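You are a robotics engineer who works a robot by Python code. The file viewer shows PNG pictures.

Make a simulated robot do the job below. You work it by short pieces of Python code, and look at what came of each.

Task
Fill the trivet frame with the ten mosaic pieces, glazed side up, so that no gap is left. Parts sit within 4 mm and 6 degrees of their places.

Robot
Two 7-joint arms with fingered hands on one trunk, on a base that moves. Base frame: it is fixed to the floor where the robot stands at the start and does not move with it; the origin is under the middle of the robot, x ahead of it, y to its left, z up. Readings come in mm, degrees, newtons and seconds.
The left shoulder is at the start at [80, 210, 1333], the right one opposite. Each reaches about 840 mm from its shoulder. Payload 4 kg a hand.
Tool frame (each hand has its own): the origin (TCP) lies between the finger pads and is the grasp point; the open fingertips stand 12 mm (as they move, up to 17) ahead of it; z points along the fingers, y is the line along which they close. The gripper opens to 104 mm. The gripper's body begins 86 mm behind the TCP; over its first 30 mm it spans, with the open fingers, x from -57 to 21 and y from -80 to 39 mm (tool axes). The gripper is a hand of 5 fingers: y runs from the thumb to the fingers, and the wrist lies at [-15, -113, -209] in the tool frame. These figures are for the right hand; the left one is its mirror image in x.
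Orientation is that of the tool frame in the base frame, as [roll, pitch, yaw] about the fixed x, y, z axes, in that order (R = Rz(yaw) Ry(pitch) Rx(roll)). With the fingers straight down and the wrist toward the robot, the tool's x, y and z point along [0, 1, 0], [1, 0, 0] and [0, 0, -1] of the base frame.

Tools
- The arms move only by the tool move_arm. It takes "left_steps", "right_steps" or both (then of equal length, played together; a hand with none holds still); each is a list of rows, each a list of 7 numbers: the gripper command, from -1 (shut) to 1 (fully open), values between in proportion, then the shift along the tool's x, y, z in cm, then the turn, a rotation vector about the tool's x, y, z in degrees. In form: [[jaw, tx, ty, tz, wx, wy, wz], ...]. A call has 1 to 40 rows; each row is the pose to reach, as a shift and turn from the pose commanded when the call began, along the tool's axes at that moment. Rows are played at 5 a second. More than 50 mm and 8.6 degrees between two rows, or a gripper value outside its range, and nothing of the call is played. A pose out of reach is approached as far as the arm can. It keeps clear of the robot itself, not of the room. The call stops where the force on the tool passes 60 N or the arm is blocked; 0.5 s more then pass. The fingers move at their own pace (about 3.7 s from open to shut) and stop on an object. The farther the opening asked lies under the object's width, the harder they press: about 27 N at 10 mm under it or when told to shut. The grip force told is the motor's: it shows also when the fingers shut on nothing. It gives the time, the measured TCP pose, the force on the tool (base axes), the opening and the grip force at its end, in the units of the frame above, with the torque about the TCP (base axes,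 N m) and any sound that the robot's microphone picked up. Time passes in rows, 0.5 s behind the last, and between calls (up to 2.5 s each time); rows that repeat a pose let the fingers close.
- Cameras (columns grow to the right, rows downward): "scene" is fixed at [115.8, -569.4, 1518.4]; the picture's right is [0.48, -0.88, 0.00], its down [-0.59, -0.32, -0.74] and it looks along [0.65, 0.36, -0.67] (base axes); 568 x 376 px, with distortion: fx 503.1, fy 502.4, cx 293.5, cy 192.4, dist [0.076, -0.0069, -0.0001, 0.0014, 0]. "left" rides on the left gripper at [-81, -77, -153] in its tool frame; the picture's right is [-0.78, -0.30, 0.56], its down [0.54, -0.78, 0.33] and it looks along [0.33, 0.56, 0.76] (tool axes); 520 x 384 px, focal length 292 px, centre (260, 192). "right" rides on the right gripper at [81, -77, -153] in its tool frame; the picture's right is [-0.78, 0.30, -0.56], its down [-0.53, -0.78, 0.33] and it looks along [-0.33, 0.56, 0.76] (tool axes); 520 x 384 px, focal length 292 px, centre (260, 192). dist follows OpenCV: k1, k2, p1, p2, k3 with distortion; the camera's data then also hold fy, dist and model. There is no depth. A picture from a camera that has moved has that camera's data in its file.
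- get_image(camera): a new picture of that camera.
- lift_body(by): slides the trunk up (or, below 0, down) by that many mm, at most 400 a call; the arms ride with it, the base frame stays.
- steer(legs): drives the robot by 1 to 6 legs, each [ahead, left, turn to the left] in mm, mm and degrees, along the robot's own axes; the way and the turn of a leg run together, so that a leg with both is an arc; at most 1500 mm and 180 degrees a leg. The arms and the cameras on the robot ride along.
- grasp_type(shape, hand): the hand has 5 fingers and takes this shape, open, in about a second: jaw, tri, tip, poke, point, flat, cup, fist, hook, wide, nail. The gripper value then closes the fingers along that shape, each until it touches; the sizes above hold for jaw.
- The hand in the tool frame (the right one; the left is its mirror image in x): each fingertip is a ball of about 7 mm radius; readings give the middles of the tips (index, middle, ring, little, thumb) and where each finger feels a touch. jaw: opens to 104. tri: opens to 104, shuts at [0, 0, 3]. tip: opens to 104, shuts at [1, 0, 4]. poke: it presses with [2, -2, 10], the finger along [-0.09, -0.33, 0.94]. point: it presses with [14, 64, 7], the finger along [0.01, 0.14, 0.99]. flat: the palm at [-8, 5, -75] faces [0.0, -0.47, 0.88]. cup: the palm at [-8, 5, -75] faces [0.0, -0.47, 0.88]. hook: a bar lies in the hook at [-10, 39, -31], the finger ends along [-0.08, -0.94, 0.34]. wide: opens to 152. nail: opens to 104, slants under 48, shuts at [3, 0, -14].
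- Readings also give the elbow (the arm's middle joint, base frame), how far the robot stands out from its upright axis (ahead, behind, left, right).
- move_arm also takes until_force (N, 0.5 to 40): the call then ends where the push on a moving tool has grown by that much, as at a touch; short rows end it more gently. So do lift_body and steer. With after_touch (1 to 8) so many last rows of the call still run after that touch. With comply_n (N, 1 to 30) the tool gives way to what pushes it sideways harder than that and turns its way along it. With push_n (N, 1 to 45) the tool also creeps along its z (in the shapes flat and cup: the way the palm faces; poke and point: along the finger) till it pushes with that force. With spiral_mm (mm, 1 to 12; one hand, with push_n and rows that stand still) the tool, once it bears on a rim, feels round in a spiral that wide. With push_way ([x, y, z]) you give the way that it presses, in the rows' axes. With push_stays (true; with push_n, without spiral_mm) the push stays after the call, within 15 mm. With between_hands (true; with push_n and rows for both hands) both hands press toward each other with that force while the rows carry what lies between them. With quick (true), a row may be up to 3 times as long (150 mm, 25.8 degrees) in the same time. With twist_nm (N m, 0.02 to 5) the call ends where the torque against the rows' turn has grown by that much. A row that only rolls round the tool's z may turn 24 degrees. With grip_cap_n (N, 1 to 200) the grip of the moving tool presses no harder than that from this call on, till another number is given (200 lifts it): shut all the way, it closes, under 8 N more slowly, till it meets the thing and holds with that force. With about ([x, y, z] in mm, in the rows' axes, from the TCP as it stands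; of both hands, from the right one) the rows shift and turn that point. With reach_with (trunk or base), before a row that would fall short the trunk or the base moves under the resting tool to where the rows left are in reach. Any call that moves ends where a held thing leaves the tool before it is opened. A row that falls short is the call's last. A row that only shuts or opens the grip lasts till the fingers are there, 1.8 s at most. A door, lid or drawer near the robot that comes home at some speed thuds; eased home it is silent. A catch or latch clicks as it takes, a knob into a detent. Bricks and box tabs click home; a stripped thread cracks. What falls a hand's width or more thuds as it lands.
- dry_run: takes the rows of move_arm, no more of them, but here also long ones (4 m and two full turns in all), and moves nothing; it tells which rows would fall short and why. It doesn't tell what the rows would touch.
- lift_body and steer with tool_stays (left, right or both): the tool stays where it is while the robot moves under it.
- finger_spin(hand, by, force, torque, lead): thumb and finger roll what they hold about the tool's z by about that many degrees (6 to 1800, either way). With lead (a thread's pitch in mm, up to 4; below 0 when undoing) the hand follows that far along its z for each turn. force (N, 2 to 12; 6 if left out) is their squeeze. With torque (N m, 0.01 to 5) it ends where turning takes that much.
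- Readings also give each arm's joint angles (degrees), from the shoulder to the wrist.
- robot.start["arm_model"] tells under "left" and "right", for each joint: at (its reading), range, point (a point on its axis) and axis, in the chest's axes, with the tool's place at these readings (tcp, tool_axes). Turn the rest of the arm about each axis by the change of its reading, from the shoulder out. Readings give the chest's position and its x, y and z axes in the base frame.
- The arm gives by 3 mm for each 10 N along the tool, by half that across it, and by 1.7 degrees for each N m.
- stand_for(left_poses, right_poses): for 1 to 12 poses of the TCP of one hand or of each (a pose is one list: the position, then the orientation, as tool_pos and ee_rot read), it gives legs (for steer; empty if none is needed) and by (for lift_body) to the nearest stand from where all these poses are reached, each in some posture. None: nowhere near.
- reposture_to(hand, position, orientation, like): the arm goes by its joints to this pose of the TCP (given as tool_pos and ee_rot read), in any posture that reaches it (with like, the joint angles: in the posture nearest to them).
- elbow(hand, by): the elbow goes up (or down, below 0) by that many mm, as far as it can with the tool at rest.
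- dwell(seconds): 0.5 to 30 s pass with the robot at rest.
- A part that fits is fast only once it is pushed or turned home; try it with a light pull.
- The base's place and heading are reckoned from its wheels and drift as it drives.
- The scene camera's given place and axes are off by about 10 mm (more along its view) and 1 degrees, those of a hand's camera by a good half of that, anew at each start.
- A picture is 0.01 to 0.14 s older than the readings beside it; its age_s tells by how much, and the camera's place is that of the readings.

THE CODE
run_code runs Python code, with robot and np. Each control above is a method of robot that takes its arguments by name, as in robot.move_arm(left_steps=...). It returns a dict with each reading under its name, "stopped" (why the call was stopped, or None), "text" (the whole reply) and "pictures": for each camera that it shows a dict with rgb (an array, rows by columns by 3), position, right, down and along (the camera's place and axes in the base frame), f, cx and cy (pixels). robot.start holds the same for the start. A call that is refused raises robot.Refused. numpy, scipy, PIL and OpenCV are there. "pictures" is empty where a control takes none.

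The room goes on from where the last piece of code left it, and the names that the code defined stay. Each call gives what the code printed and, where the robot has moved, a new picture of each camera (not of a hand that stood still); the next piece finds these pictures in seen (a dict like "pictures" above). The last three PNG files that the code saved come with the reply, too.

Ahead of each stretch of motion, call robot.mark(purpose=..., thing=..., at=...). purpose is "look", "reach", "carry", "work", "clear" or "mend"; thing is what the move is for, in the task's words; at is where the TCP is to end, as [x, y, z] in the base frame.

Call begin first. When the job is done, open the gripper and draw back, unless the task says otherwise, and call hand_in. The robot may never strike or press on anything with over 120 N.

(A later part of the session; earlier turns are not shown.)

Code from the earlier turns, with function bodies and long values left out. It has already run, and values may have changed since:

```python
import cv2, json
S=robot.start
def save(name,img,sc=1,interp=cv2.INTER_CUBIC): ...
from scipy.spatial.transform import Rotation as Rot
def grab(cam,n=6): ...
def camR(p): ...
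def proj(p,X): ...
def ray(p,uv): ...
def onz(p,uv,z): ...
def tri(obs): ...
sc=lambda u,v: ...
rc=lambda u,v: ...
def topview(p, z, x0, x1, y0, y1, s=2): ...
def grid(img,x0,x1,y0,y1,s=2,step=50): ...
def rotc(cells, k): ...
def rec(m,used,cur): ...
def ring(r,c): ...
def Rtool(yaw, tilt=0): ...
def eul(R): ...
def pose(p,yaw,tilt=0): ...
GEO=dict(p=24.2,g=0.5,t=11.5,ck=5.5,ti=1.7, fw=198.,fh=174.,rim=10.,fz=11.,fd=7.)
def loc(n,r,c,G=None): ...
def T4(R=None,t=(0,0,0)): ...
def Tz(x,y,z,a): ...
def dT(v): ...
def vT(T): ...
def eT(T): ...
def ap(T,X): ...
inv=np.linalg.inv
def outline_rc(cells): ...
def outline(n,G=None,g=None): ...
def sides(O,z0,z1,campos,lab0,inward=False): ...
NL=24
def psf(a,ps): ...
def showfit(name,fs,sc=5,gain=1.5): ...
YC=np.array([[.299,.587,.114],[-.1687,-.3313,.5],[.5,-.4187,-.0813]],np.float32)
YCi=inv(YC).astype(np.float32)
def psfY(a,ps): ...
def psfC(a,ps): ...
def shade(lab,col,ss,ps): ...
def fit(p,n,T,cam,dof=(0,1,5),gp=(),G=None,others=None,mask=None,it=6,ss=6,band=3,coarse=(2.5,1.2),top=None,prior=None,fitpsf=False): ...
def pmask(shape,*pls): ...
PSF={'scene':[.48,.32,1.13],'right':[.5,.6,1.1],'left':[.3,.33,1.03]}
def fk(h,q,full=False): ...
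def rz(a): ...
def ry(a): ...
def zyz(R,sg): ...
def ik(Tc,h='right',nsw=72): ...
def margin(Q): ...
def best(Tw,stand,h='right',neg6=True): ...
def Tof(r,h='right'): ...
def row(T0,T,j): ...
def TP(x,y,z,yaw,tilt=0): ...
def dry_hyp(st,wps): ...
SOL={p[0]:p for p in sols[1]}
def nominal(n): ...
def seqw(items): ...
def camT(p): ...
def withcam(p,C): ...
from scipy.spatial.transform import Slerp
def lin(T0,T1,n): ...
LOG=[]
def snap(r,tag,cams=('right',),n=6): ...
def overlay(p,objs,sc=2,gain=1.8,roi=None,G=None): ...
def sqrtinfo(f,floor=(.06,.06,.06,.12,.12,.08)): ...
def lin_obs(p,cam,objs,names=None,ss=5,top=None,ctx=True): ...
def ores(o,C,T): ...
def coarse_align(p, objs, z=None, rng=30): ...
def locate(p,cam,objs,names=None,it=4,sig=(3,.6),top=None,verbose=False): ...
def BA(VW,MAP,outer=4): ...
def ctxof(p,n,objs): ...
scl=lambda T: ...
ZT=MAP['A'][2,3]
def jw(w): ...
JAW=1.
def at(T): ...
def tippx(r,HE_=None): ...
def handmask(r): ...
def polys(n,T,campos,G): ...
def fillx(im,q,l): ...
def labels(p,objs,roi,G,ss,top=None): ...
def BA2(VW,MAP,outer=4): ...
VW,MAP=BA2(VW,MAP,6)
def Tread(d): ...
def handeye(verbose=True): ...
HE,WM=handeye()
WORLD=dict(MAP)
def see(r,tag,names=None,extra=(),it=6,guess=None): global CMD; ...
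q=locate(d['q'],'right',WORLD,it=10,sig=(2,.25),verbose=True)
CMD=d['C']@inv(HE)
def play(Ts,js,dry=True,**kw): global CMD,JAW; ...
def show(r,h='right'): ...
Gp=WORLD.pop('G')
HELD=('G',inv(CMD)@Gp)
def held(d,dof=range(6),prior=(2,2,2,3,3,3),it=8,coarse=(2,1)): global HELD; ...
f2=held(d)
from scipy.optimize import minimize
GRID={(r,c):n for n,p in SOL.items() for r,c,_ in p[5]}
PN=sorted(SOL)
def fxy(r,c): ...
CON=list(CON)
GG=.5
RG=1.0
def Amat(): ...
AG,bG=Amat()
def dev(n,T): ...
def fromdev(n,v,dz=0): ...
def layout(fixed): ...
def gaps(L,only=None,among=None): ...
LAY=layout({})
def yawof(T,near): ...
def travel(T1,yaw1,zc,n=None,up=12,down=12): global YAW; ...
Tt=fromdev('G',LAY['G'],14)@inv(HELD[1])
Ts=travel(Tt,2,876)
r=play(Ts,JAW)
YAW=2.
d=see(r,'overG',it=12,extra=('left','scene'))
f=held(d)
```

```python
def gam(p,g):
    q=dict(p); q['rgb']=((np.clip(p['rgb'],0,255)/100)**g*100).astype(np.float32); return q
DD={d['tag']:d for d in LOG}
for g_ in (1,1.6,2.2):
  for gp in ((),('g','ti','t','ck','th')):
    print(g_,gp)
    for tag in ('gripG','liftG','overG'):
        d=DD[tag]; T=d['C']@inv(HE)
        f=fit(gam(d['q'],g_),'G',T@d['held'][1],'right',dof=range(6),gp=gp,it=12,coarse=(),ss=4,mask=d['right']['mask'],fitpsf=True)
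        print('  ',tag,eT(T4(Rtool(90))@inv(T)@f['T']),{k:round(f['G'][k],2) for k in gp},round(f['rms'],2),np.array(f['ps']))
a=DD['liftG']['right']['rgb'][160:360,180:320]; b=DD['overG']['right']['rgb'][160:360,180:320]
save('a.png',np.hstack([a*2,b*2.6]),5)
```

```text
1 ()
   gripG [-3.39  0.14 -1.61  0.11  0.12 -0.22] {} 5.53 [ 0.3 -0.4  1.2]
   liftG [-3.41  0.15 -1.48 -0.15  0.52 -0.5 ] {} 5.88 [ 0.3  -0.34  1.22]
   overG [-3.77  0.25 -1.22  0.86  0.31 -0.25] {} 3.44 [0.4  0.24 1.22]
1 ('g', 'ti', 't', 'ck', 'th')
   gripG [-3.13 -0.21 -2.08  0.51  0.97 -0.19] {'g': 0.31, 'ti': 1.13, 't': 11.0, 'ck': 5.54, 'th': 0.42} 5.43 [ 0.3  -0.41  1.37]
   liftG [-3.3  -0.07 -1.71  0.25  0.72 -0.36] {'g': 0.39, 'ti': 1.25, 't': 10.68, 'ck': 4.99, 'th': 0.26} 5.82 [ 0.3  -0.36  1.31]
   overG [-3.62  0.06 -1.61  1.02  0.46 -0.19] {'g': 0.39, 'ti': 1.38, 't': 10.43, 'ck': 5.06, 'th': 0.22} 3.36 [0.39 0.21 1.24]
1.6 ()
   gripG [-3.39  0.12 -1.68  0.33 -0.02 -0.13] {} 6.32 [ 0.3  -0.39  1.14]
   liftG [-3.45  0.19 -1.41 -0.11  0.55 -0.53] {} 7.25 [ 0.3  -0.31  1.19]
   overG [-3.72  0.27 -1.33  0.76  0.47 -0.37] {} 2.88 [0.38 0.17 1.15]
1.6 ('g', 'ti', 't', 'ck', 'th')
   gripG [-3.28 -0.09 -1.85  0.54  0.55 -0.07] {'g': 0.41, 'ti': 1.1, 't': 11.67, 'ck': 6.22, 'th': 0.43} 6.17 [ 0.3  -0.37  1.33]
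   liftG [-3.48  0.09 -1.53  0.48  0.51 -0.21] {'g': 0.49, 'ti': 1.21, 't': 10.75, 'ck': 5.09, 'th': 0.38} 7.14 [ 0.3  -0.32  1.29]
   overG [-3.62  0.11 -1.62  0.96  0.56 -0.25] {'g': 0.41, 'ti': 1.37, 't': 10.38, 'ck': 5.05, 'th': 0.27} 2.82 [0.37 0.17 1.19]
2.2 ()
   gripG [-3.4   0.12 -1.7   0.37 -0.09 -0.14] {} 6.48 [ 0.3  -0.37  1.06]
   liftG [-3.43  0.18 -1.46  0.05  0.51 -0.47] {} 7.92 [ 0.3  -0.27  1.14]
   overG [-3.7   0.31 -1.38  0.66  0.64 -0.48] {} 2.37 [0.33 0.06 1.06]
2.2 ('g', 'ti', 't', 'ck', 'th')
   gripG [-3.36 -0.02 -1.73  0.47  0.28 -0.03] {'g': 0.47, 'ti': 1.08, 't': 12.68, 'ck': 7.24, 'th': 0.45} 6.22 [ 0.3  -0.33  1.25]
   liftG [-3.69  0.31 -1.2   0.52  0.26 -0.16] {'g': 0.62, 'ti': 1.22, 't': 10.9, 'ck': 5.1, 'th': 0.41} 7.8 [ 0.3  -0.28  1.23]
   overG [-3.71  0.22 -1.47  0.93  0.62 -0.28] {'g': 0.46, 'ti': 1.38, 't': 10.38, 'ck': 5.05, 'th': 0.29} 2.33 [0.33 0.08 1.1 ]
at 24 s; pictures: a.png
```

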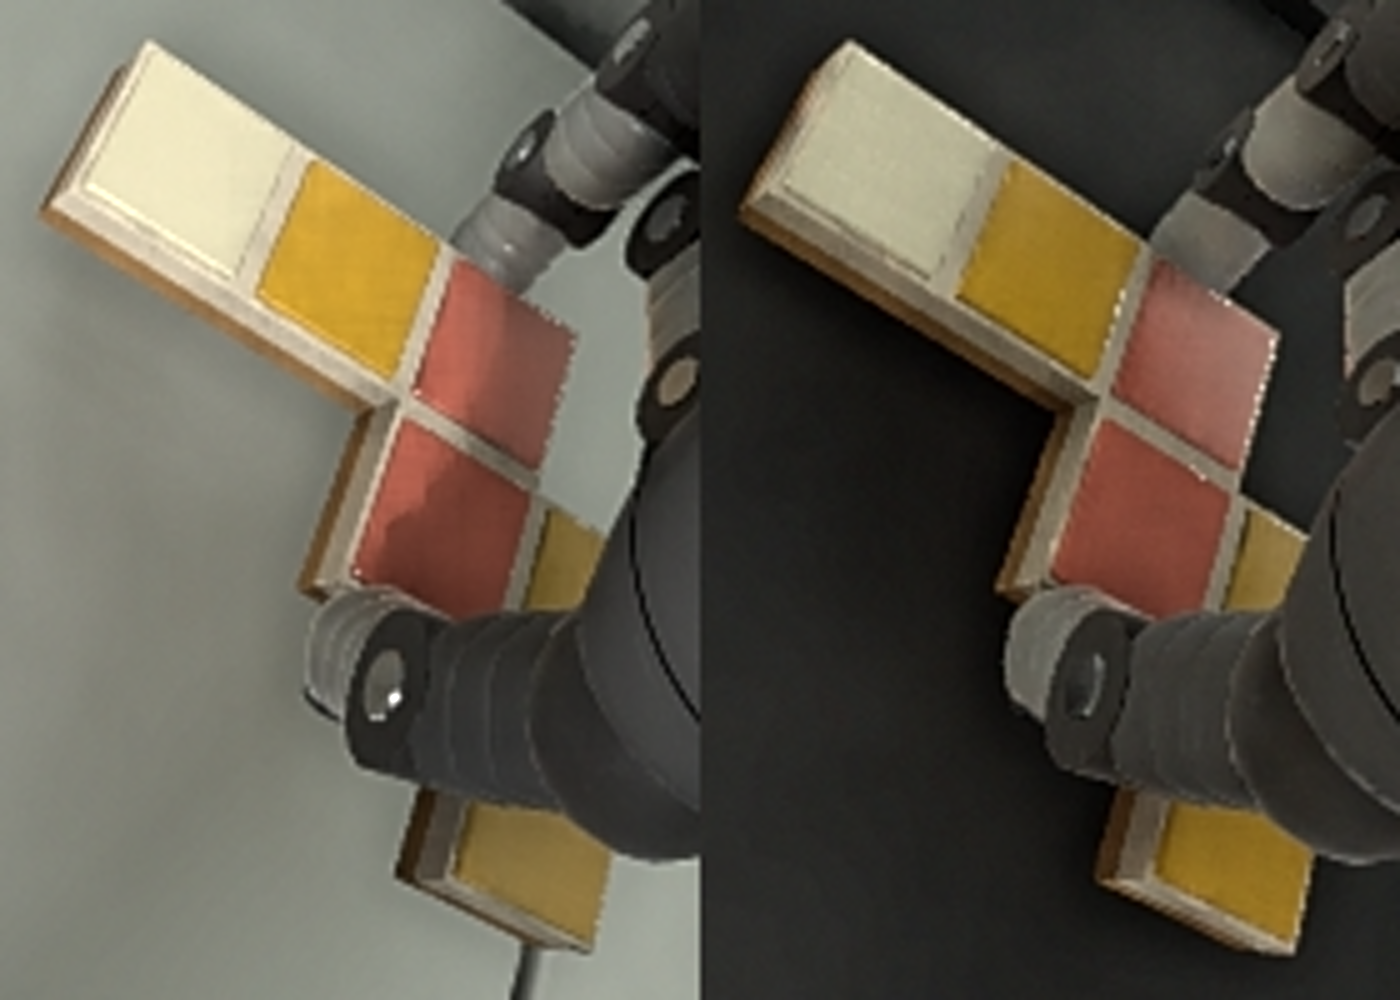

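```python
for tag in ('lowG','overG'):
    q=DD[tag]['q']; q['names']=[n for n in DD[tag]['world']]; q['tag']=tag; VW.append(('right',q))
for i,t in ((2,'drive'),(3,'lift'),(5,'preG')): VW[i][1]['tag']=t
def rebundle(outer=4):
    global VW,MAP,HE,WM,HELD,CMD
    VW,MAP=BA2(VW,MAP,outer); DD={d['tag']:d for d in LOG}
    for c,p in VW:
        if 'tag' in p: DD[p['tag']]['C']=camT(p); DD[p['tag']]['q']=p
    for n in WORLD:
        if n in MAP: WORLD[n]=MAP[n]
    H0=HE; HE,WM=handeye()
    if HELD: HELD=(HELD[0],HE@inv(H0)@HELD[1])
    CMD=LOG[-1]['C']@inv(HE); print('frame',eT(MAP['frame']))
rebundle(5)
d=LOG[-1]; f=held(d,coarse=()); print(dev('G',f['T']))
print('touch z',(DD['touchG']['C']@inv(HE))[2,3]-(ZT-GEO['t']))
```

```text
0 0.62 0.15 | 1 0.61 0.12 | 2 0.58 0.29 | 3 0.54 0.17 | 4 0.53 0.13 | {'p': 25.0, 'g': 0.53, 't': 10.87, 'ck': 5.03, 'ti': 1.47, 'fw': 202.36, 'fh': 177.34, 'rim': 9.15, 'fz': 11.09, 'fd': 8.01, 'th': 0.38, 'ci': 0.2}
HE [-6.06 -0.22 -1.92  0.21 -0.06  0.26] W [-2.57  2.73 -1.45  0.03 -0.02  0.14] sd [0.39 0.47 0.9  0.08 0.07 0.11 0.5  0.58 0.92 0.06 0.05 0.12]
drive [-1.24  0.68  1.91 -0.05  0.04 -0.07]
lift [-2.36  1.8   0.88 -0.1   0.03 -0.13]
preG [ 0.64 -1.17 -0.89  0.04  0.12 -0.05]
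lowG [ 1.03 -0.49 -0.54 -0.17 -0.13  0.05]
touchG [-0.02 -1.12  0.16  0.26 -0.12  0.46]
gripG [-0.11 -1.02 -0.7   0.23 -0.44  0.37]
liftG [ 0.1   0.06  0.37 -0.04  0.31 -0.12]
overG [ 0.77 -0.16 -0.64 -0.06  0.06 -0.11]
frame [ 630.08 -306.48  837.79    0.      0.      2.35]
held G world [ 636.38 -302.49  854.52    0.63   -0.61  -87.43] in tool [-4.35  0.8  -0.31  0.88  0.25 -0.12] sd [0.04 0.03 0.05 0.07 0.07 0.05] rms 3.5 last 0.005
[ 2.29 -0.44  0.22]
touch z 11.738871532643884
at 24 s; pictures: none, as the robot has not moved
```

```python
def rep(n,f,L=None):
    v=dev(n,f['T']); E=inv(fromdev(n,v))@f['T']; O=ap(E,outline(n))[:,2]
    print('dev',v,'target',(L or LAY)[n],'height over seat %.2f (corners %.2f..%.2f)'%(E[2,3],O.min(),O.max())); return v
r=play(lin(CMD,fromdev('G',LAY['G'],1.5)@inv(HELD[1]),5),JAW); d=see(r,'nearG',it=12,guess=CMD); f=held(d,coarse=()); rep('G',f)
```

```text
t 25.0  pos [630.2, -302.3, 841.4] [179.6, 0.7, 2.6] F [-0.1, -0.3, -0.6] [0.03, 0.05, -0.03] w 42.4 gf 14.1 tips [0.0, 28.9, 4.8] [-0.6, -29.7, 3.4] q [-70.6, 22.2, 73.3, 100.0, -61.0, -107.9, 86.8] elbow [333.5, -238.4, 950.7] chest z 1233.3 {'right_touch': [[-0.4, 25.3, 4.0], None, None, None, [-0.2, -24.5, 2.1]]}
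nearG tool [ 633.88 -306.43  842.79  179.64    0.58    2.68] vs cmd [0.43 0.17 0.3 ] vs read [ 0.46  1.03 -0.83  0.06  0.07 -0.16] cost 13.3 {'E': 3121, 'H': 4376, 'J': 2999, 'frame': 10386} last [ 0.02  0.03 -0.01  0.   -0.01  0.01]
held G world [ 634.46 -302.07  842.4     0.29   -0.24  -87.37] in tool [-4.33  0.78 -0.35  0.87  0.12 -0.06] sd [0.03 0.03 0.05 0.07 0.06 0.05] rms 3.6 last 0.011
dev [0.38 0.06 0.27] target [-0.01 -0.08 -0.06] height over seat 1.75 (corners 1.36..2.16)
at 25 s; pictures: scene, right
```

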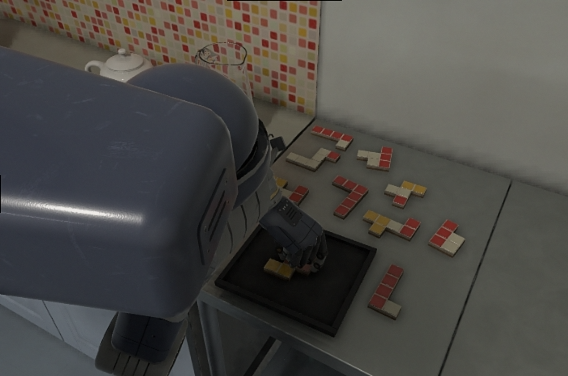

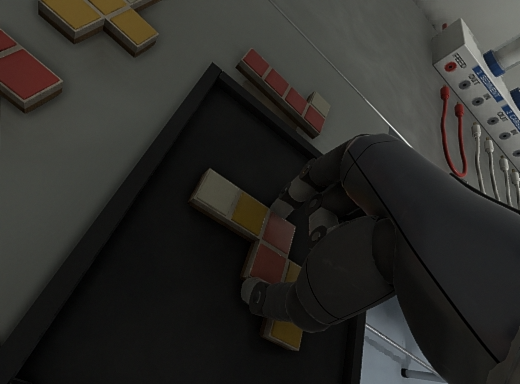

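```python
r=play([fromdev('G',LAY['G'],z)@inv(HELD[1]) for z in (1.3,.7,.2)],JAW); d=see(r,'setG',it=12,guess=CMD); f=held(d,coarse=()); rep('G',f)
```

```text
t 25.9  pos [629.8, -302.8, 841.2] [179.9, 0.8, 2.2] F [-0.2, 0.3, 3.2] [-0.06, -0.01, -0.05] w 42.1 gf 13.8 tips [0.0, 28.9, 4.8] [-0.6, -29.7, 3.4] q [-72.3, 26.1, 78.5, 99.9, -64.7, -104.6, 84.9] elbow [328.7, -218.9, 960.3] chest z 1233.3 {'right_touch': [[-0.2, 26.1, 4.3], None, None, None, [-0.3, -24.6, 2.6]]}
setG tool [ 633.6  -306.88  842.26  179.75    0.7     2.2 ] vs cmd [ 0.13 -0.3   1.04] vs read [ 1.37  1.32 -0.55 -0.11  0.12 -0.08] cost 14.9 {'E': 2933, 'H': 4326, 'J': 3043, 'frame': 10449} last [ 0.02  0.   -0.05 -0.   -0.    0.  ]
held G world [ 634.11 -302.42  841.83    0.19   -0.28  -87.81] in tool [-4.44  0.68 -0.4   0.89 -0.03 -0.01] sd [0.03 0.03 0.05 0.07 0.06 0.05] rms 3.6 last 0.008
dev [ 0.02 -0.28 -0.16] target [-0.01 -0.08 -0.06] height over seat 1.18 (corners 0.82..1.51)
at 26 s; pictures: scene
```

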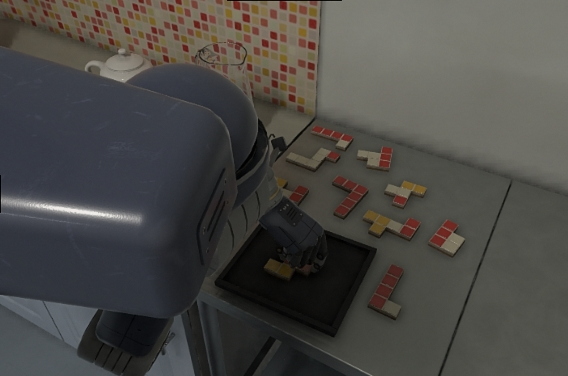

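```python
robot.mark(purpose='clear',thing='mosaic piece with the pink tiles',at=at(T4(t=(0,0,30))@CMD))
r=play([T4(t=(0,0,z))@CMD for z in (.6,1.,1.)],[JAW,jw(60),jw(60)]); d=see(r,'relG',it=12,guess=CMD); f=held(d); rep('G',f)
f3=fit(d['q'],'G',fromdev('G',dev('G',f['T'])),'right',mask=d['right']['mask'],ss=4); rep('G',f3); print(f3['rms'])
showfit('a.png',[f,f3],3,2.5)
```

```text
t 27.8  pos [629.8, -302.6, 840.9] [180.0, 0.9, 2.2] F [1.0, 0.4, 0.7] [0.02, -0.01, -0.02] w 61.5 gf 0.1 tips [0.3, 38.1, 4.3] [-0.5, -38.7, 3.3] q [-73.5, 28.8, 81.8, 99.9, -67.0, -102.2, 83.9] elbow [321.5, -206.0, 967.9] chest z 1232.8 {}
relG tool [ 633.46 -306.31  842.15  179.9     0.82    2.14] vs cmd [-0.14  0.57 -1.11] vs read [ 1.02  0.51  0.14 -0.09  0.04  0.01] cost 13.2 {'E': 2956, 'H': 4183, 'J': 3046, 'frame': 10409} last [-0.02  0.03  0.01 -0.01 -0.   -0.01]
held G world [ 634.15 -301.46  841.96    0.2    -0.02  -87.67] in tool [-4.83  0.87 -0.17  1.02  0.07  0.2 ] sd [0.03 0.03 0.05 0.06 0.05 0.04] rms 3.3 last 0.01
dev [ 0.1   0.68 -0.02] target [-0.01 -0.08 -0.06] height over seat 1.31 (corners 1.15..1.52)
dev [-0.55  0.01 -0.44] target [-0.01 -0.08 -0.06] height over seat 0.00 (corners 0.00..0.00)
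3.4454355239868164
at 28 s; pictures: scene, right, a.png
```

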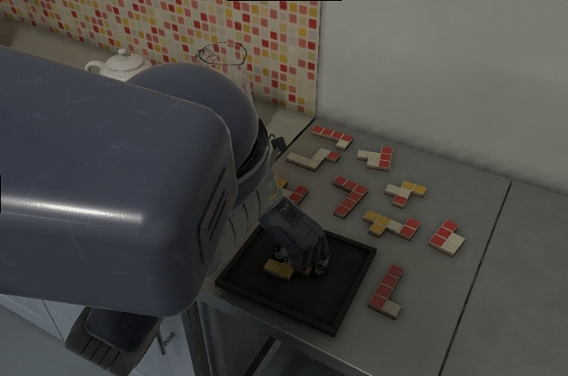

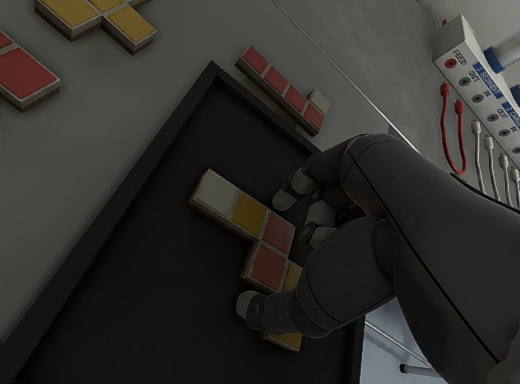

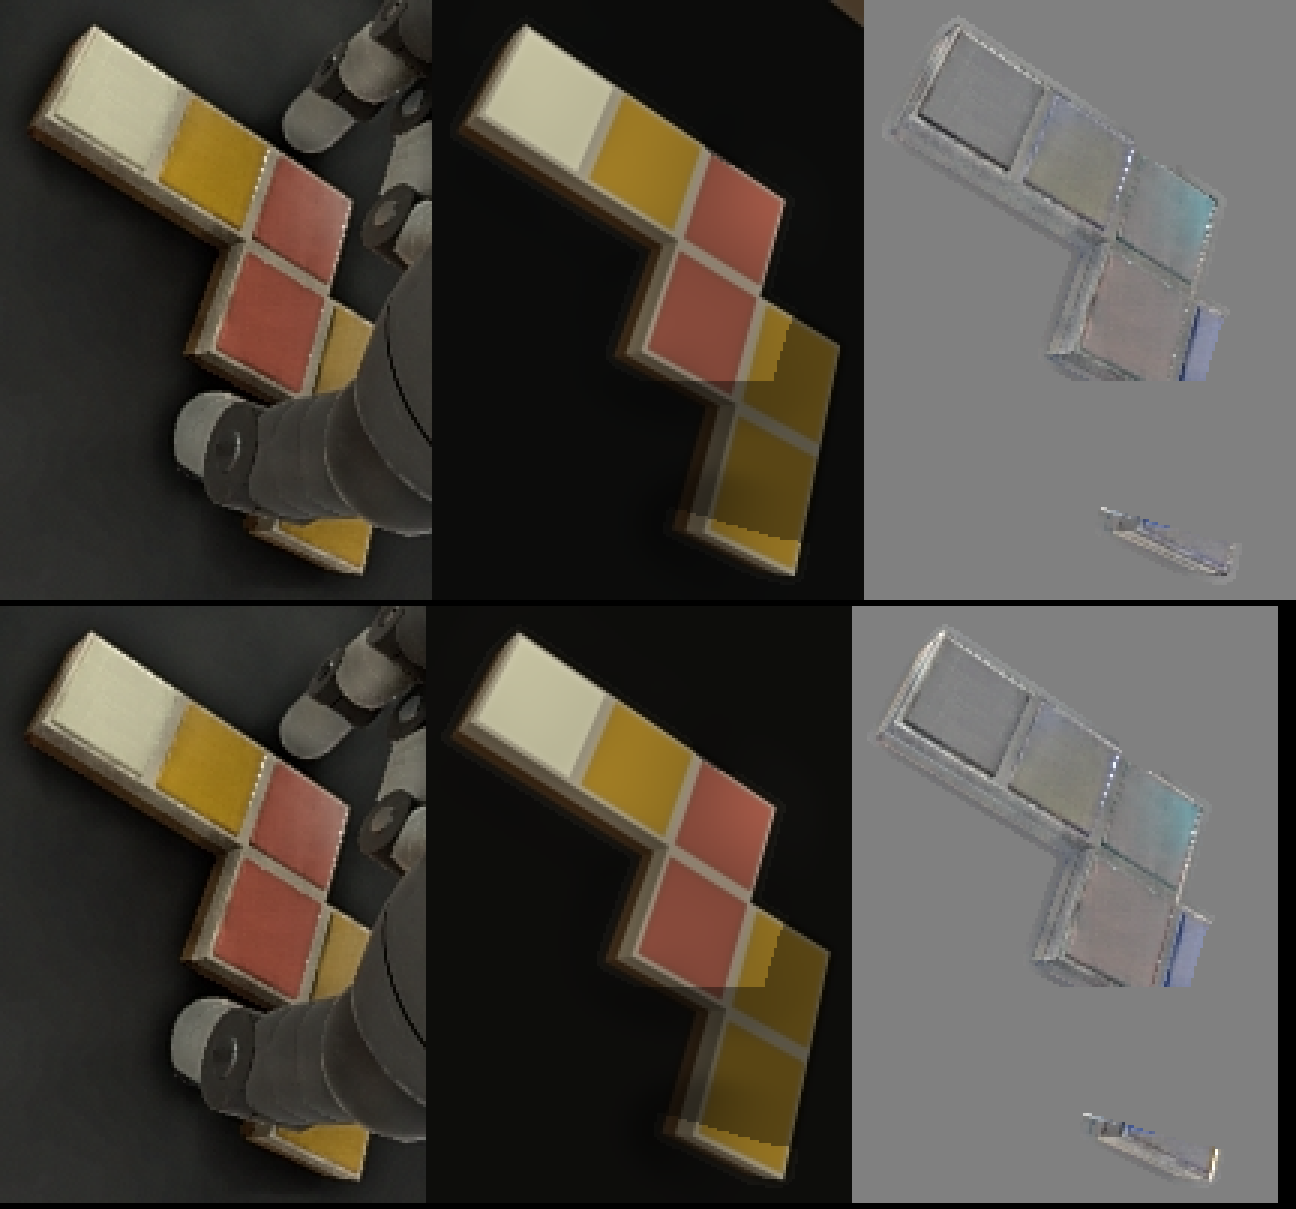

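```python
NAME={'A':'red L mosaic piece at the wall','B':'red and white block mosaic piece at the wall','C':'white Z mosaic piece','D':'notched mosaic piece','E':'all-red corner mosaic piece','F':'small yellow and white mosaic piece','G':'mosaic piece with the pink tiles','H':'yellow, white and red mosaic piece','I':'red and white P mosaic piece','J':'red L mosaic piece beside the frame'}
GEO['fd']=7.
WORLD['G2']=MAP['G2']=fromdev('G',dev('G',f['T'])); HELD=None
def addview(d,mask=None):
    q=d['q']; q['names']=list(WORLD); q['tag']=d['tag']
    if not HELD: q['mask']=d['right']['mask']
    VW.append(('right',q))
addview(d)
ZTAB=ZT-GEO['t']
def grasp_pose(n,rc_,rel,h=14.3):
    g=ap(WORLD[n],loc(n,*rc_)); y=eT(WORLD[n])[5]+rel; return TP(g[0],g[1],ZTAB+h,y),y
def reach(n,rc_,rel,w,h=14.3,zc=880,hov=20):
    global YAW,GT
    GT,y=grasp_pose(n,rc_,rel,h); robot.mark(purpose='reach',thing=NAME[n],at=at(GT))
    Ts=travel(T4(t=(0,0,hov))@GT,y,zc); js=[JAW]*3+list(np.linspace(JAW,jw(w),5)[1:]); js+=[jw(w)]*(len(Ts)-len(js))
    r=play(Ts,js); YAW=y; d=see(r,'pre'+n,it=12,extra=('scene','left')); print('target',eT(GT)); return d
d=reach('H',(1,1.93),90,37)
sp=withcam(d['scene'],camT(VW[0][1])); lp=withcam(d['left'],camT(VW[4][1]))
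save('a.png',overlay(d['q'],WORLD)); save('b.png',overlay(sp,WORLD,4,roi=(200,150,450,350)))
```

```text
t 31.7  pos [804.0, -415.5, 853.6] [-179.7, 0.0, 85.1] F [-0.4, 0.1, 0.2] [-0.02, 0.03, -0.01] w 35.2 gf 0.1 tips [-0.3, 25.2, 4.3] [0.0, -27.0, 3.4] q [-15.5, 31.0, 65.4, 92.5, -10.3, -72.6, -30.9] elbow [458.3, -247.8, 968.8] chest z 1233.0 {}
preH tool [ 805.89 -418.73  854.76 -179.83   -0.09   85.08] vs cmd [-1.93 -0.94 -1.44] vs read [-0.32 -0.34 -0.21 -0.06  0.06 -0.12] cost 5.4 {'B': 3222, 'E': 9805, 'F': 3612, 'H': 6916} last [ 0.04  0.   -0.04 -0.   -0.01  0.  ]
target [ 807.81 -417.79  836.2   180.      0.     85.28]
at 32 s; pictures: scene, right, a.png, b.png
```

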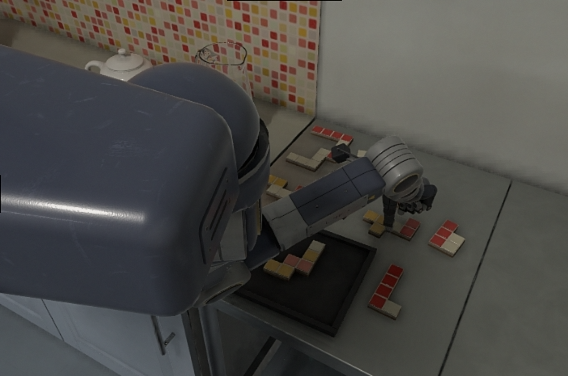

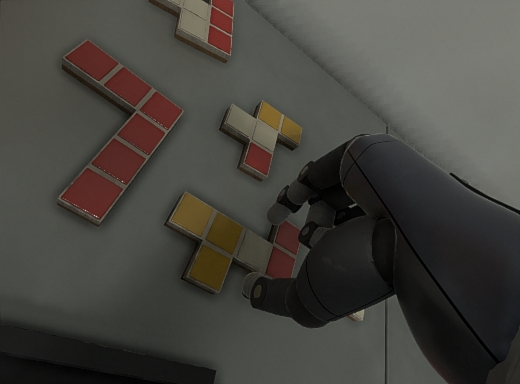

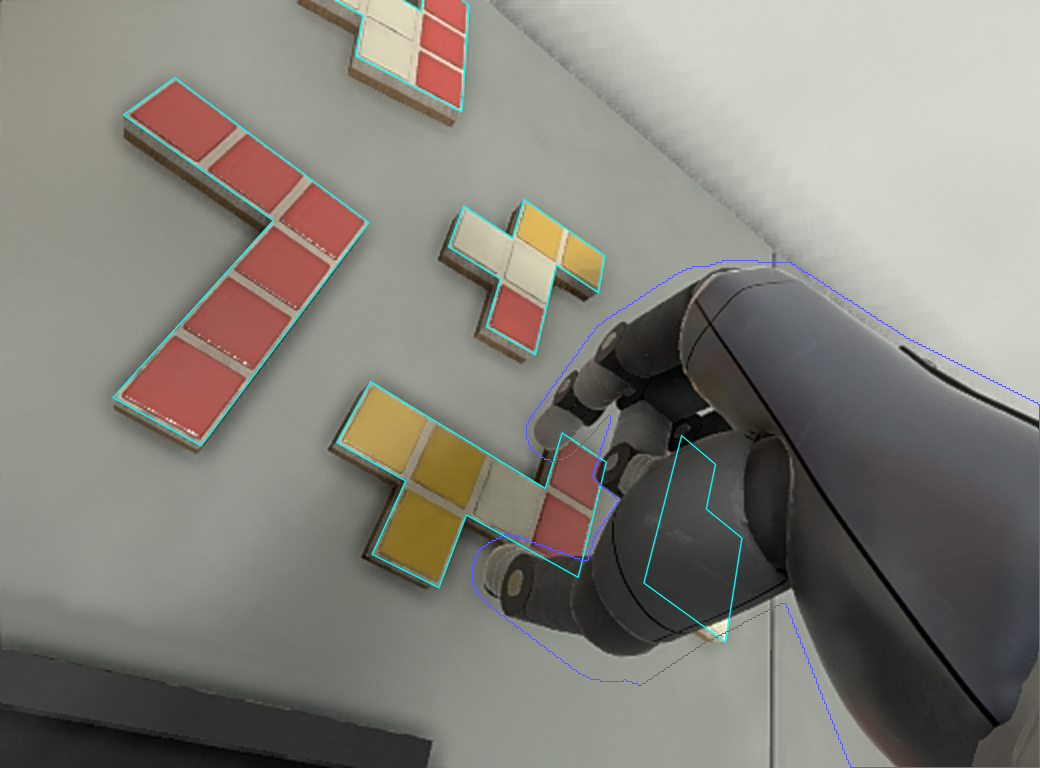

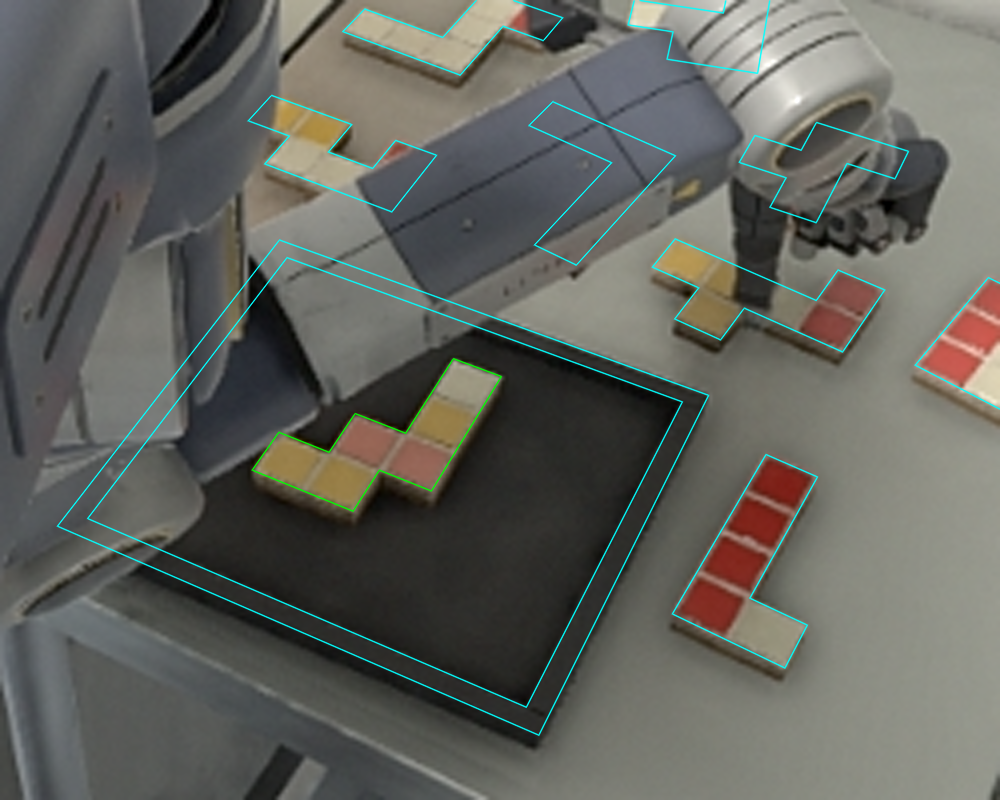

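```python
def clipnear(p,P,zn=30):
    dd=(P-p['position'])@p['along']-zn
    if dd.min()>=0: return P
    o=[]
    for i in range(len(P)):
        j=(i+1)%len(P)
        if dd[i]>=0: o.append(P[i])
        if (dd[i]>=0)!=(dd[j]>=0): o.append(P[i]+(P[j]-P[i])*dd[i]/(dd[i]-dd[j]))
    return np.array(o).reshape(-1,3)
def labels(p,objs,roi,G,ss,top=None):
    u0,v0,u1,v1=roi; im=np.zeros(((v1-v0)*ss,(u1-u0)*ss),np.uint8); L=[]
    for n,T in objs.items(): L+=[(o+(10 if n==top else 0),clipnear(p,P),l) for o,P,l in polys(n,T,p['position'],G)]
    L=[q for q in L if len(q[1])>2]
    if not L: return im
    L.sort(key=lambda q:q[0]); Q=(proj(p,np.vstack([q[1] for q in L]))-[u0,v0])*ss-.5; i=0
    for o,P,l in L: fillx(im,Q[i:i+len(P)],l); i+=len(P)
    return im
def fit(p,n,T,cam,dof=(0,1,5),gp=(),G=None,others=None,mask=None,it=6,ss=4,band=3,coarse=(2.5,1.2),top=None,prior=None,fitpsf=False):
    G=dict(G or GEO); others={k:v for k,v in (others or {}).items() if k!=n}; H_,W_=p['rgb'].shape[:2]; ps=list(PSF[cam]); T0=T.copy()
    if mask is None: mask=p.get('mask')
    for k in range(it+3*len(coarse)):
        cb=coarse[k//3] if k<3*len(coarse) else 0; bd=int(band+2*cb); m=bd+5
        own=labels(p,{n:T},(0,0,W_,H_),G,1); own=((own>0)&(own!=14)).astype(np.uint8)
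        vv,uu=np.nonzero(own if mask is None else own&~mask)
        if len(vv)<60: return None
        roi=(max(0,uu.min()-m),max(0,vv.min()-m),min(W_,uu.max()+m),min(H_,vv.max()+m)); own=own[roi[1]:roi[3],roi[0]:roi[2]]
        I=(p['rgb'][roi[1]:roi[3],roi[0]:roi[2]].astype(np.float32))@YC.T; sz=(I.shape[1],I.shape[0])
        W=cv2.dilate(own,cv2.getStructuringElement(cv2.MORPH_ELLIPSE,(2*bd+1,2*bd+1))).astype(np.float32)
        if mask is not None: W*=~mask[roi[1]:roi[3],roi[0]:roi[2]]
        lab=labels(p,{**others,n:T},roi,G,ss,top)
        ls=[l for l in np.nonzero(np.bincount(lab[::2,::2].ravel(),minlength=NL))[0]]
        cov=[cv2.resize((lab==l).astype(np.uint8)*255,sz,interpolation=cv2.INTER_AREA).astype(np.float32)/255 for l in ls]
        BY=np.stack([psfY(a,ps) for a in cov],-1); BC=np.stack([psfC(a,ps) for a in cov],-1); Bs=[BY,BC,BC]
        gain=np.ones(I.shape[:2],np.float32); w=W.copy(); sel=W>0; mu=I[sel].mean(0); rg=.05*np.eye(len(ls)); Bsel=[BY[sel],BC[sel]]
        for _ in range(3):
            gw=(gain*np.sqrt(w))[sel][:,None]; As=[Bsel[0]*gw,Bsel[1]*gw]; As.append(As[1]); y=(I*np.sqrt(w)[...,None])[sel]
            c=np.stack([np.linalg.solve(A.T@A+rg,A.T@y[:,j]+.05*mu[j]) for j,A in enumerate(As)],-1).astype(np.float32)
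            M=np.stack([Bs[j]@c[:,j] for j in range(3)],-1)
            gain=(cv2.GaussianBlur((I*M).sum(2)*w,(0,0),5+2*cb)+8)/(cv2.GaussianBlur((M*M).sum(2)*w,(0,0),5+2*cb)+8)
            res=I-M*gain[...,None]; e=np.sqrt((res**2).sum(2)); s0=max(3.,4*np.median(e[sel]))*(3 if cb else 1)
            w=(W/(1+(e/s0)**2)).astype(np.float32)
        col=np.tile(mu,(NL,1)); col[ls]=c
        mmpx=np.linalg.norm(T[:3,3]-p['position'])/p['f']; h=.33*mmpx; Js=[]; Lh=100 if n=='frame' else 35
        rd=lambda T_,G_:shade(labels(p,{**others,n:T_},roi,G_,ss,top),col,ss,ps)
        for d in dof:
            v=np.zeros(6); st=h if d<3 else np.degrees(h/Lh); v[d]=st
            if d==2 and 0 in dof:   # depth along the ray, in a longer step
                e_=ap(inv(T),p['position']); e_=e_/e_[2]; st=h*p['f']*mmpx/Lh*.5; v[:3]=e_*st
                Js.append((rd(T@dT(v),G)-rd(T@dT(-v),G))/(2*st))
            else: Js.append((rd(T@dT(v),G)-rd(T@dT(-v),G))/(2*st))
        if 2 in dof and 0 in dof: Js[2]=Js[2]-Js[0]*e_[0]-Js[1]*e_[1]
        gq=() if cb else gp
        for q in gq:
            st=h/2 if q=='p' else (2*h if q in('fw','fh') else h)
            Js.append((rd(T,{**G,q:G[q]+st})-rd(T,{**G,q:G[q]-st}))/(2*st))
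        f=(lambda a:cv2.GaussianBlur((a*W[...,None]).astype(np.float32),(0,0),cb)) if cb else (lambda a:a)
        sw=np.sqrt(w)[sel][:,None]
        J=np.stack([f(j*gain[...,None])[sel]*sw for j in Js],-1); y=f(res)[sel]*sw
        if not cb:
            for j,A in enumerate(As): J[:,j]-=.7*A@np.linalg.solve(A.T@A+rg,A.T@J[:,j])
        J=J.reshape(-1,len(Js)).astype(float); rms=np.sqrt((y**2).sum(1).mean()); y=y.ravel(); s2=rms**2*6
        Hs=J.T@J/s2; g=J.T@y/s2; Hd=Hs.copy(); gd=g.copy()
        if prior is not None:
            cur=vT(inv(T0)@T)
            for i,d in enumerate(dof): Hs[i,i]+=1/prior[d]**2; g[i]-=cur[d]/prior[d]**2
        damp=np.array([(1e-3 if d in(0,1,5) else (50 if cb else .02)) for d in dof]+[.5]*len(gq))
        x=np.linalg.solve(Hs+np.diag(damp),g); v=np.zeros(6); v[list(dof)]=x[:len(dof)]; Tl=T; T=T@dT(v*(1.25 if it>1 else 1))
        for i,q in enumerate(gq): G[q]=float(G[q]+x[len(dof)+i])
        if not cb and np.abs(x).max()<.008: break
    return dict(T=T,G=G,rms=float(rms),sd=np.sqrt(np.diag(inv(Hs+1e-6*np.eye(len(Hs))))),H=Hd,g=gd,Tl=Tl,I=I@YCi.T,M=(M*gain[...,None])@YCi.T,W=W,ps=ps,last=x,col=col,vis=float((W*own).sum()))
f=fit(sp,'G2',WORLD['G2'],'scene',coarse=(),it=10,ss=6); print('G by scene',dev('G',f['T']))
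f=fit(sp,'J',WORLD['J'],'scene',coarse=(),it=10,ss=6); print('J check',eT(f['T'])-eT(WORLD['J']))
d['q']=locate(d['q'],'right',WORLD,it=6,sig=(2,.25),verbose=True); d['C']=camT(d['q']); CMD=d['C']@inv(HE); print(eT(CMD)); addview(d)
def pick(n,w,cap=14,lift=True):
    global HELD
    r=play(lin(CMD,GT,5),JAW); d=see(r,'low'+n,it=8,guess=CMD); e=vT(inv(CMD)@GT); print('err',e)
    return d
def pinch(n,w,cap=14,fix=True):
    global HELD
    Ts=[GT if fix else CMD]*3
    r=play(Ts,[JAW,jw(w-13),jw(w-13)] if fix else jw(w-13),grip_cap_n=cap); Tp=WORLD.pop(n); HELD=(n,inv(CMD)@Tp)
    d=see(r,'grip'+n,it=8,guess=CMD); f=held(d); print('moved',eT(f['T'])-eT(Tp)); return d
d=pick('H',24)
save('a.png',overlay(d['q'],WORLD,4,roi=(130,140,380,360)))
```

```text
G by scene [-0.2   0.52  0.15]
J check [-0.03 -0.03  0.    0.    0.    0.05]
[ 0.01  0.02 -0.01  0.01  0.   -0.01] 7.1
[ 805.89 -418.75  854.79 -179.84   -0.08   85.1 ]
t 33.0  pos [805.9, -413.4, 836.3] [-179.8, -0.1, 85.6] F [1.0, 0.2, -0.9] [-0.01, 0.01, -0.01] w 35.2 gf 0.0 tips [-0.3, 25.2, 4.3] [0.0, -27.0, 3.4] q [-15.7, 29.7, 65.7, 89.9, -9.0, -69.5, -30.9] elbow [452.6, -250.1, 964.2] chest z 1233.0 {}
lowH tool [ 808.52 -417.38  837.04 -179.91   -0.07   85.55] vs cmd [0.71 0.41 0.84] vs read [-0.72 -0.12 -0.66 -0.1   0.02 -0.1 ] cost 15.4 {'B': 2416, 'E': 11298, 'F': 3956, 'H': 7354, 'I': 292, 'frame': 5366} last [ 0.03 -0.04  0.   -0.01 -0.01 -0.  ]
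err [-0.47 -0.67  0.84 -0.09 -0.07  0.27]
at 33 s; pictures: scene, right, a.png
```

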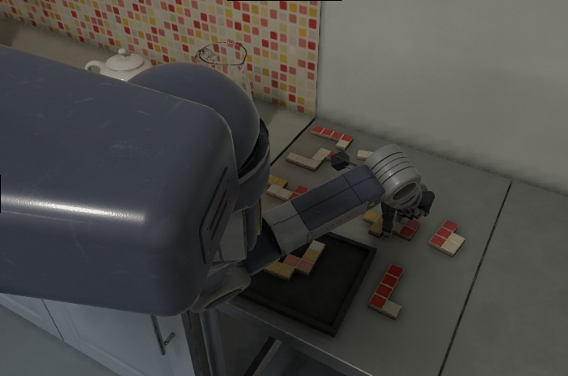

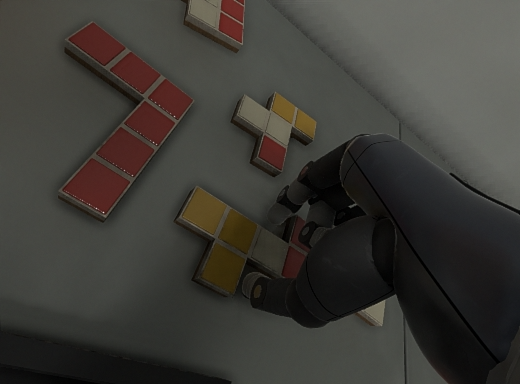

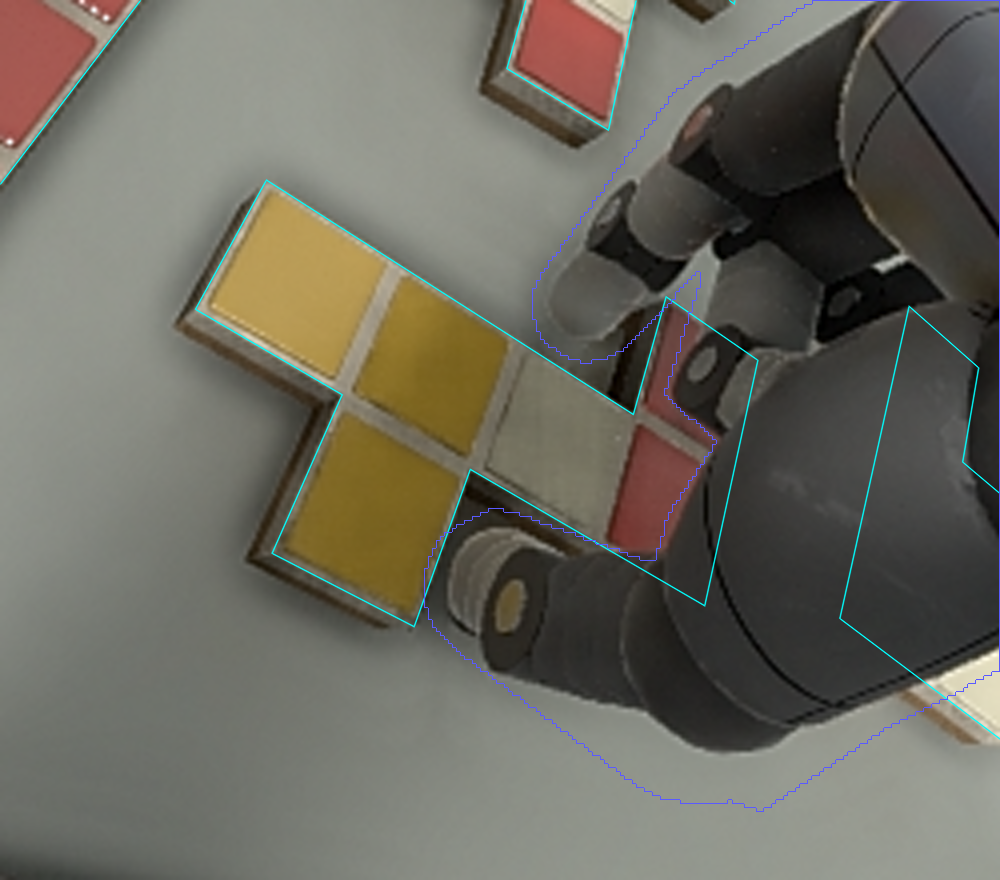

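```python
addview(d)
GT=T4(t=(0,-.3,-.7))@CMD
d=pinch('H',24); f0=d['f']
PLACED={'G':dev('G',WORLD['G2'])}; LAY=layout(PLACED); print(PLACED,LAY['H'])
robot.mark(purpose='carry',thing=NAME['H'],at=at(fromdev('H',LAY['H'])@inv(HELD[1])))
r=play([T4(t=(0,0,z))@CMD for z in (4,12,24,34,40)],JAW); d=see(r,'liftH',it=8); f2=held(d)
showfit('a.png',[f0,f2],3,2)
```

```text
t 34.5  pos [806.5, -416.4, 833.7] [-179.8, -0.1, 85.6] F [-0.8, 0.3, 0.0] [0.04, -0.01, -0.02] w 22.7 gf 14.2 tips [2.4, 15.3, 4.9] [0.4, -17.1, 2.6] q [-15.5, 29.6, 65.7, 89.6, -8.9, -69.2, -31.1] elbow [452.3, -252.6, 969.5] chest z 1233.0 {'left_mean force': [-0.21, 0.12, 0.22], 'right_mean force': [-0.13, -0.03, 0.08], 'right_touch': [[1.5, 11.8, 4.4], None, None, None, [-0.5, -12.6, 3.4]]}
gripH tool [ 808.99 -418.47  835.4  -179.88   -0.12   85.54] vs cmd [ 0.47 -0.79 -0.94] vs read [-0.18 -0.13 -1.02 -0.17  0.08 -0.1 ] cost 8.7 {'B': 2303, 'E': 11593, 'F': 4015, 'I': 317, 'frame': 5269} last [-0.04  0.03  0.02  0.01  0.01  0.  ]
held H world [ 809.27 -410.6   832.4    -0.03   -0.34   -2.15] in tool [-0.32  7.87 -3.02 -0.16 -0.46  2.31] sd [0.05 0.03 0.09 0.08 0.11 0.04] rms 4.3 last 0.006
moved [ 0.92  0.63 -0.37 -0.03 -0.34  2.57]
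{'G': array([ 0.1 ,  0.68, -0.02])} [ 0.38  0.69 -0.11]
t 35.8  pos [806.0, -414.0, 873.9] [-179.8, -0.1, 85.6] F [-0.9, -0.2, -0.8] [0.01, -0.02, 0.0] w 22.4 gf 14.4 tips [2.4, 15.3, 4.9] [0.4, -17.1, 2.6] q [-14.0, 33.0, 63.2, 94.2, -11.6, -76.1, -31.1] elbow [470.9, -245.3, 977.0] chest z 1233.0 {'right_touch': [[2.6, 11.3, 4.3], None, None, None, [0.7, -12.0, 3.3]]}
liftH tool [ 808.35 -417.48  875.64 -179.77   -0.1    85.5 ] vs cmd [-0.64  0.99  0.24] vs read [-0.56  0.87 -0.87 -0.    0.04 -0.08] cost 10.9 {'B': 3681, 'C': 852, 'E': 8431, 'F': 3296, 'frame': 4443} last [-0.   -0.07 -0.01 -0.01  0.   -0.  ]
held H world [ 808.64 -409.63  872.42   -0.42   -0.74   -2.  ] in tool [-0.32  7.84 -3.23 -0.53 -0.96  2.51] sd [0.05 0.04 0.1  0.1  0.17 0.06] rms 4.5 last 0.006
at 36 s; pictures: scene, right, a.png
```

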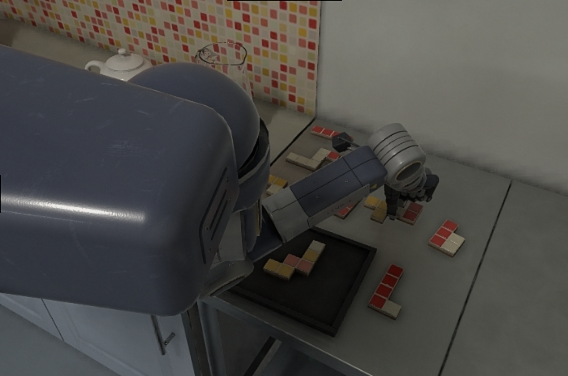

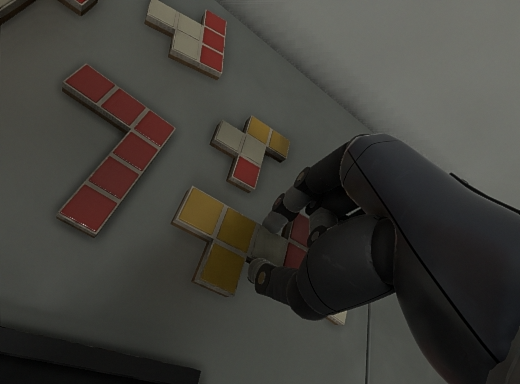

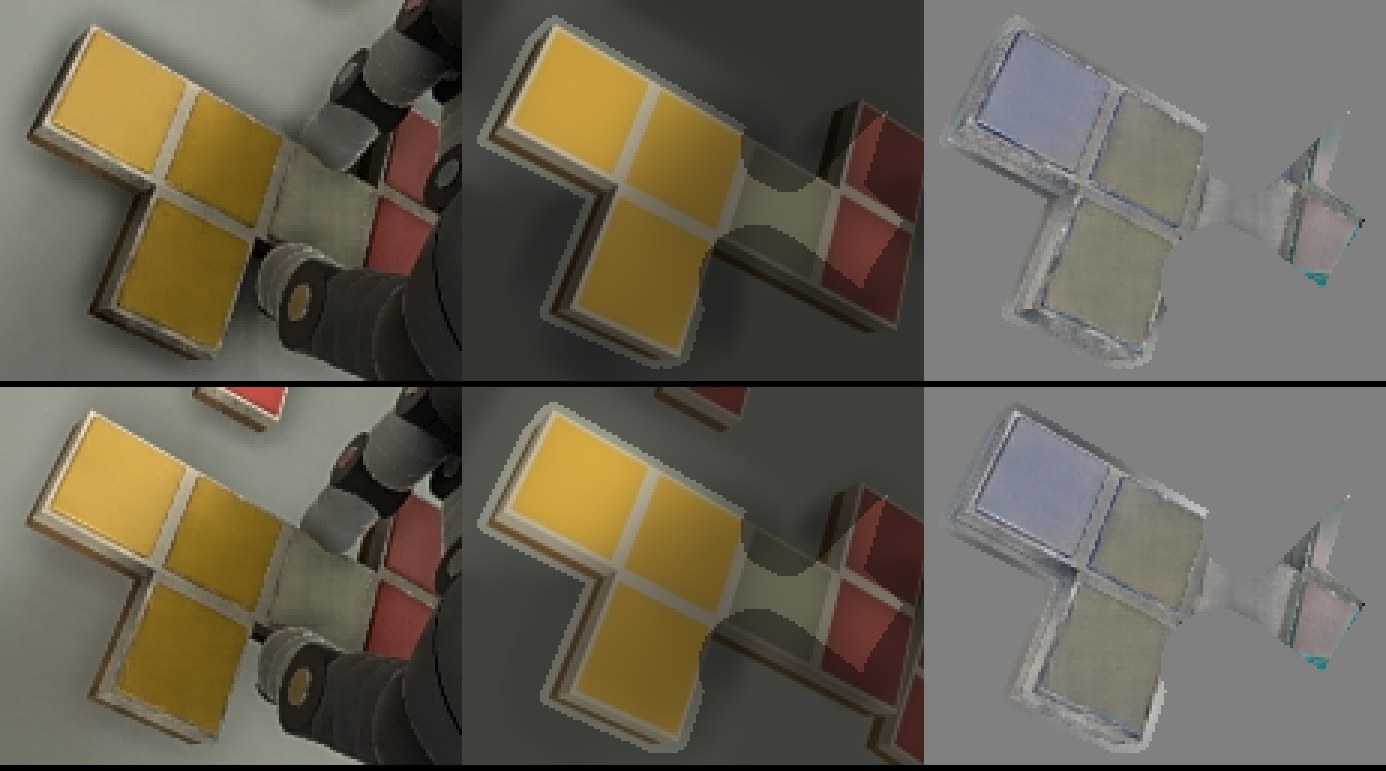

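```python
def carry(n,yaw,v=None,dz=15,zc=876,**kw):
    global YAW
    v=LAY[n] if v is None else v
    r=play(travel(fromdev(n,v,dz)@inv(HELD[1]),yaw,zc),JAW,**kw); YAW=yaw
    d=see(r,'over'+n,it=10,extra=('left','scene')); f=held(d,coarse=(1.2,)); rep(n,f)
    save('a.png',overlay(d['q'],{**WORLD,n+'h':f['T']},gain=2.5)); return d
d=carry('H',180,LAY['H']+[0,1.5,0])
f=fit(d['q'],'G2',WORLD['G2'],'right',coarse=(),it=10,dof=range(6)); rep('G',f); print(f['sd'])
f=fit(d['q'],'G2',WORLD['G2'],'right',coarse=(),it=10); rep('G',f)
```

```text
t 39.5  pos [676.9, -262.3, 856.2] [-178.7, -0.4, 179.8] F [-0.6, 0.1, -1.3] [0.0, 0.05, 0.04] w 21.9 gf 13.7 tips [0.1, 15.5, 2.3] [0.4, -17.1, 2.6] q [-0.1, 19.4, 29.0, 94.0, 28.7, -113.8, -86.6] elbow [422.5, -312.6, 944.2] chest z 1232.8 {'right_touch': [[0.4, 12.4, 3.1], None, None, None, [-0.3, -11.3, 2.8]]}
overH tool [ 680.64 -265.36  857.45 -178.67   -0.29  179.64] vs cmd [ 2.31 -0.61 -2.37] vs read [-1.86 -1.18 -0.5   0.   -0.18  0.06] cost 14.1 {'E': 1771, 'frame': 7888, 'G2': 11721} last [ 0.1   0.23 -0.02  0.04  0.    0.02]
held H world [ 673.17 -265.56  855.02   -1.19    0.17   89.22] in tool [-0.19  7.45 -2.47 -1.47 -1.16 -0.42] sd [0.03 0.03 0.06 0.07 0.09 0.04] rms 3.4 last 0.003
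dev [ 3.07  1.61 -3.13] target [ 0.38  0.69 -0.11] height over seat 13.36 (corners 12.20..14.34)
dev [-0.82  0.63 -0.24] target [ 0.1   0.68 -0.02] height over seat 0.15 (corners -0.34..0.57)
[0.01 0.01 0.03 0.05 0.06 0.01]
dev [-0.76  0.59 -0.14] target [ 0.1   0.68 -0.02] height over seat 0.00 (corners 0.00..0.00)
at 39 s; pictures: scene, right, a.png
```

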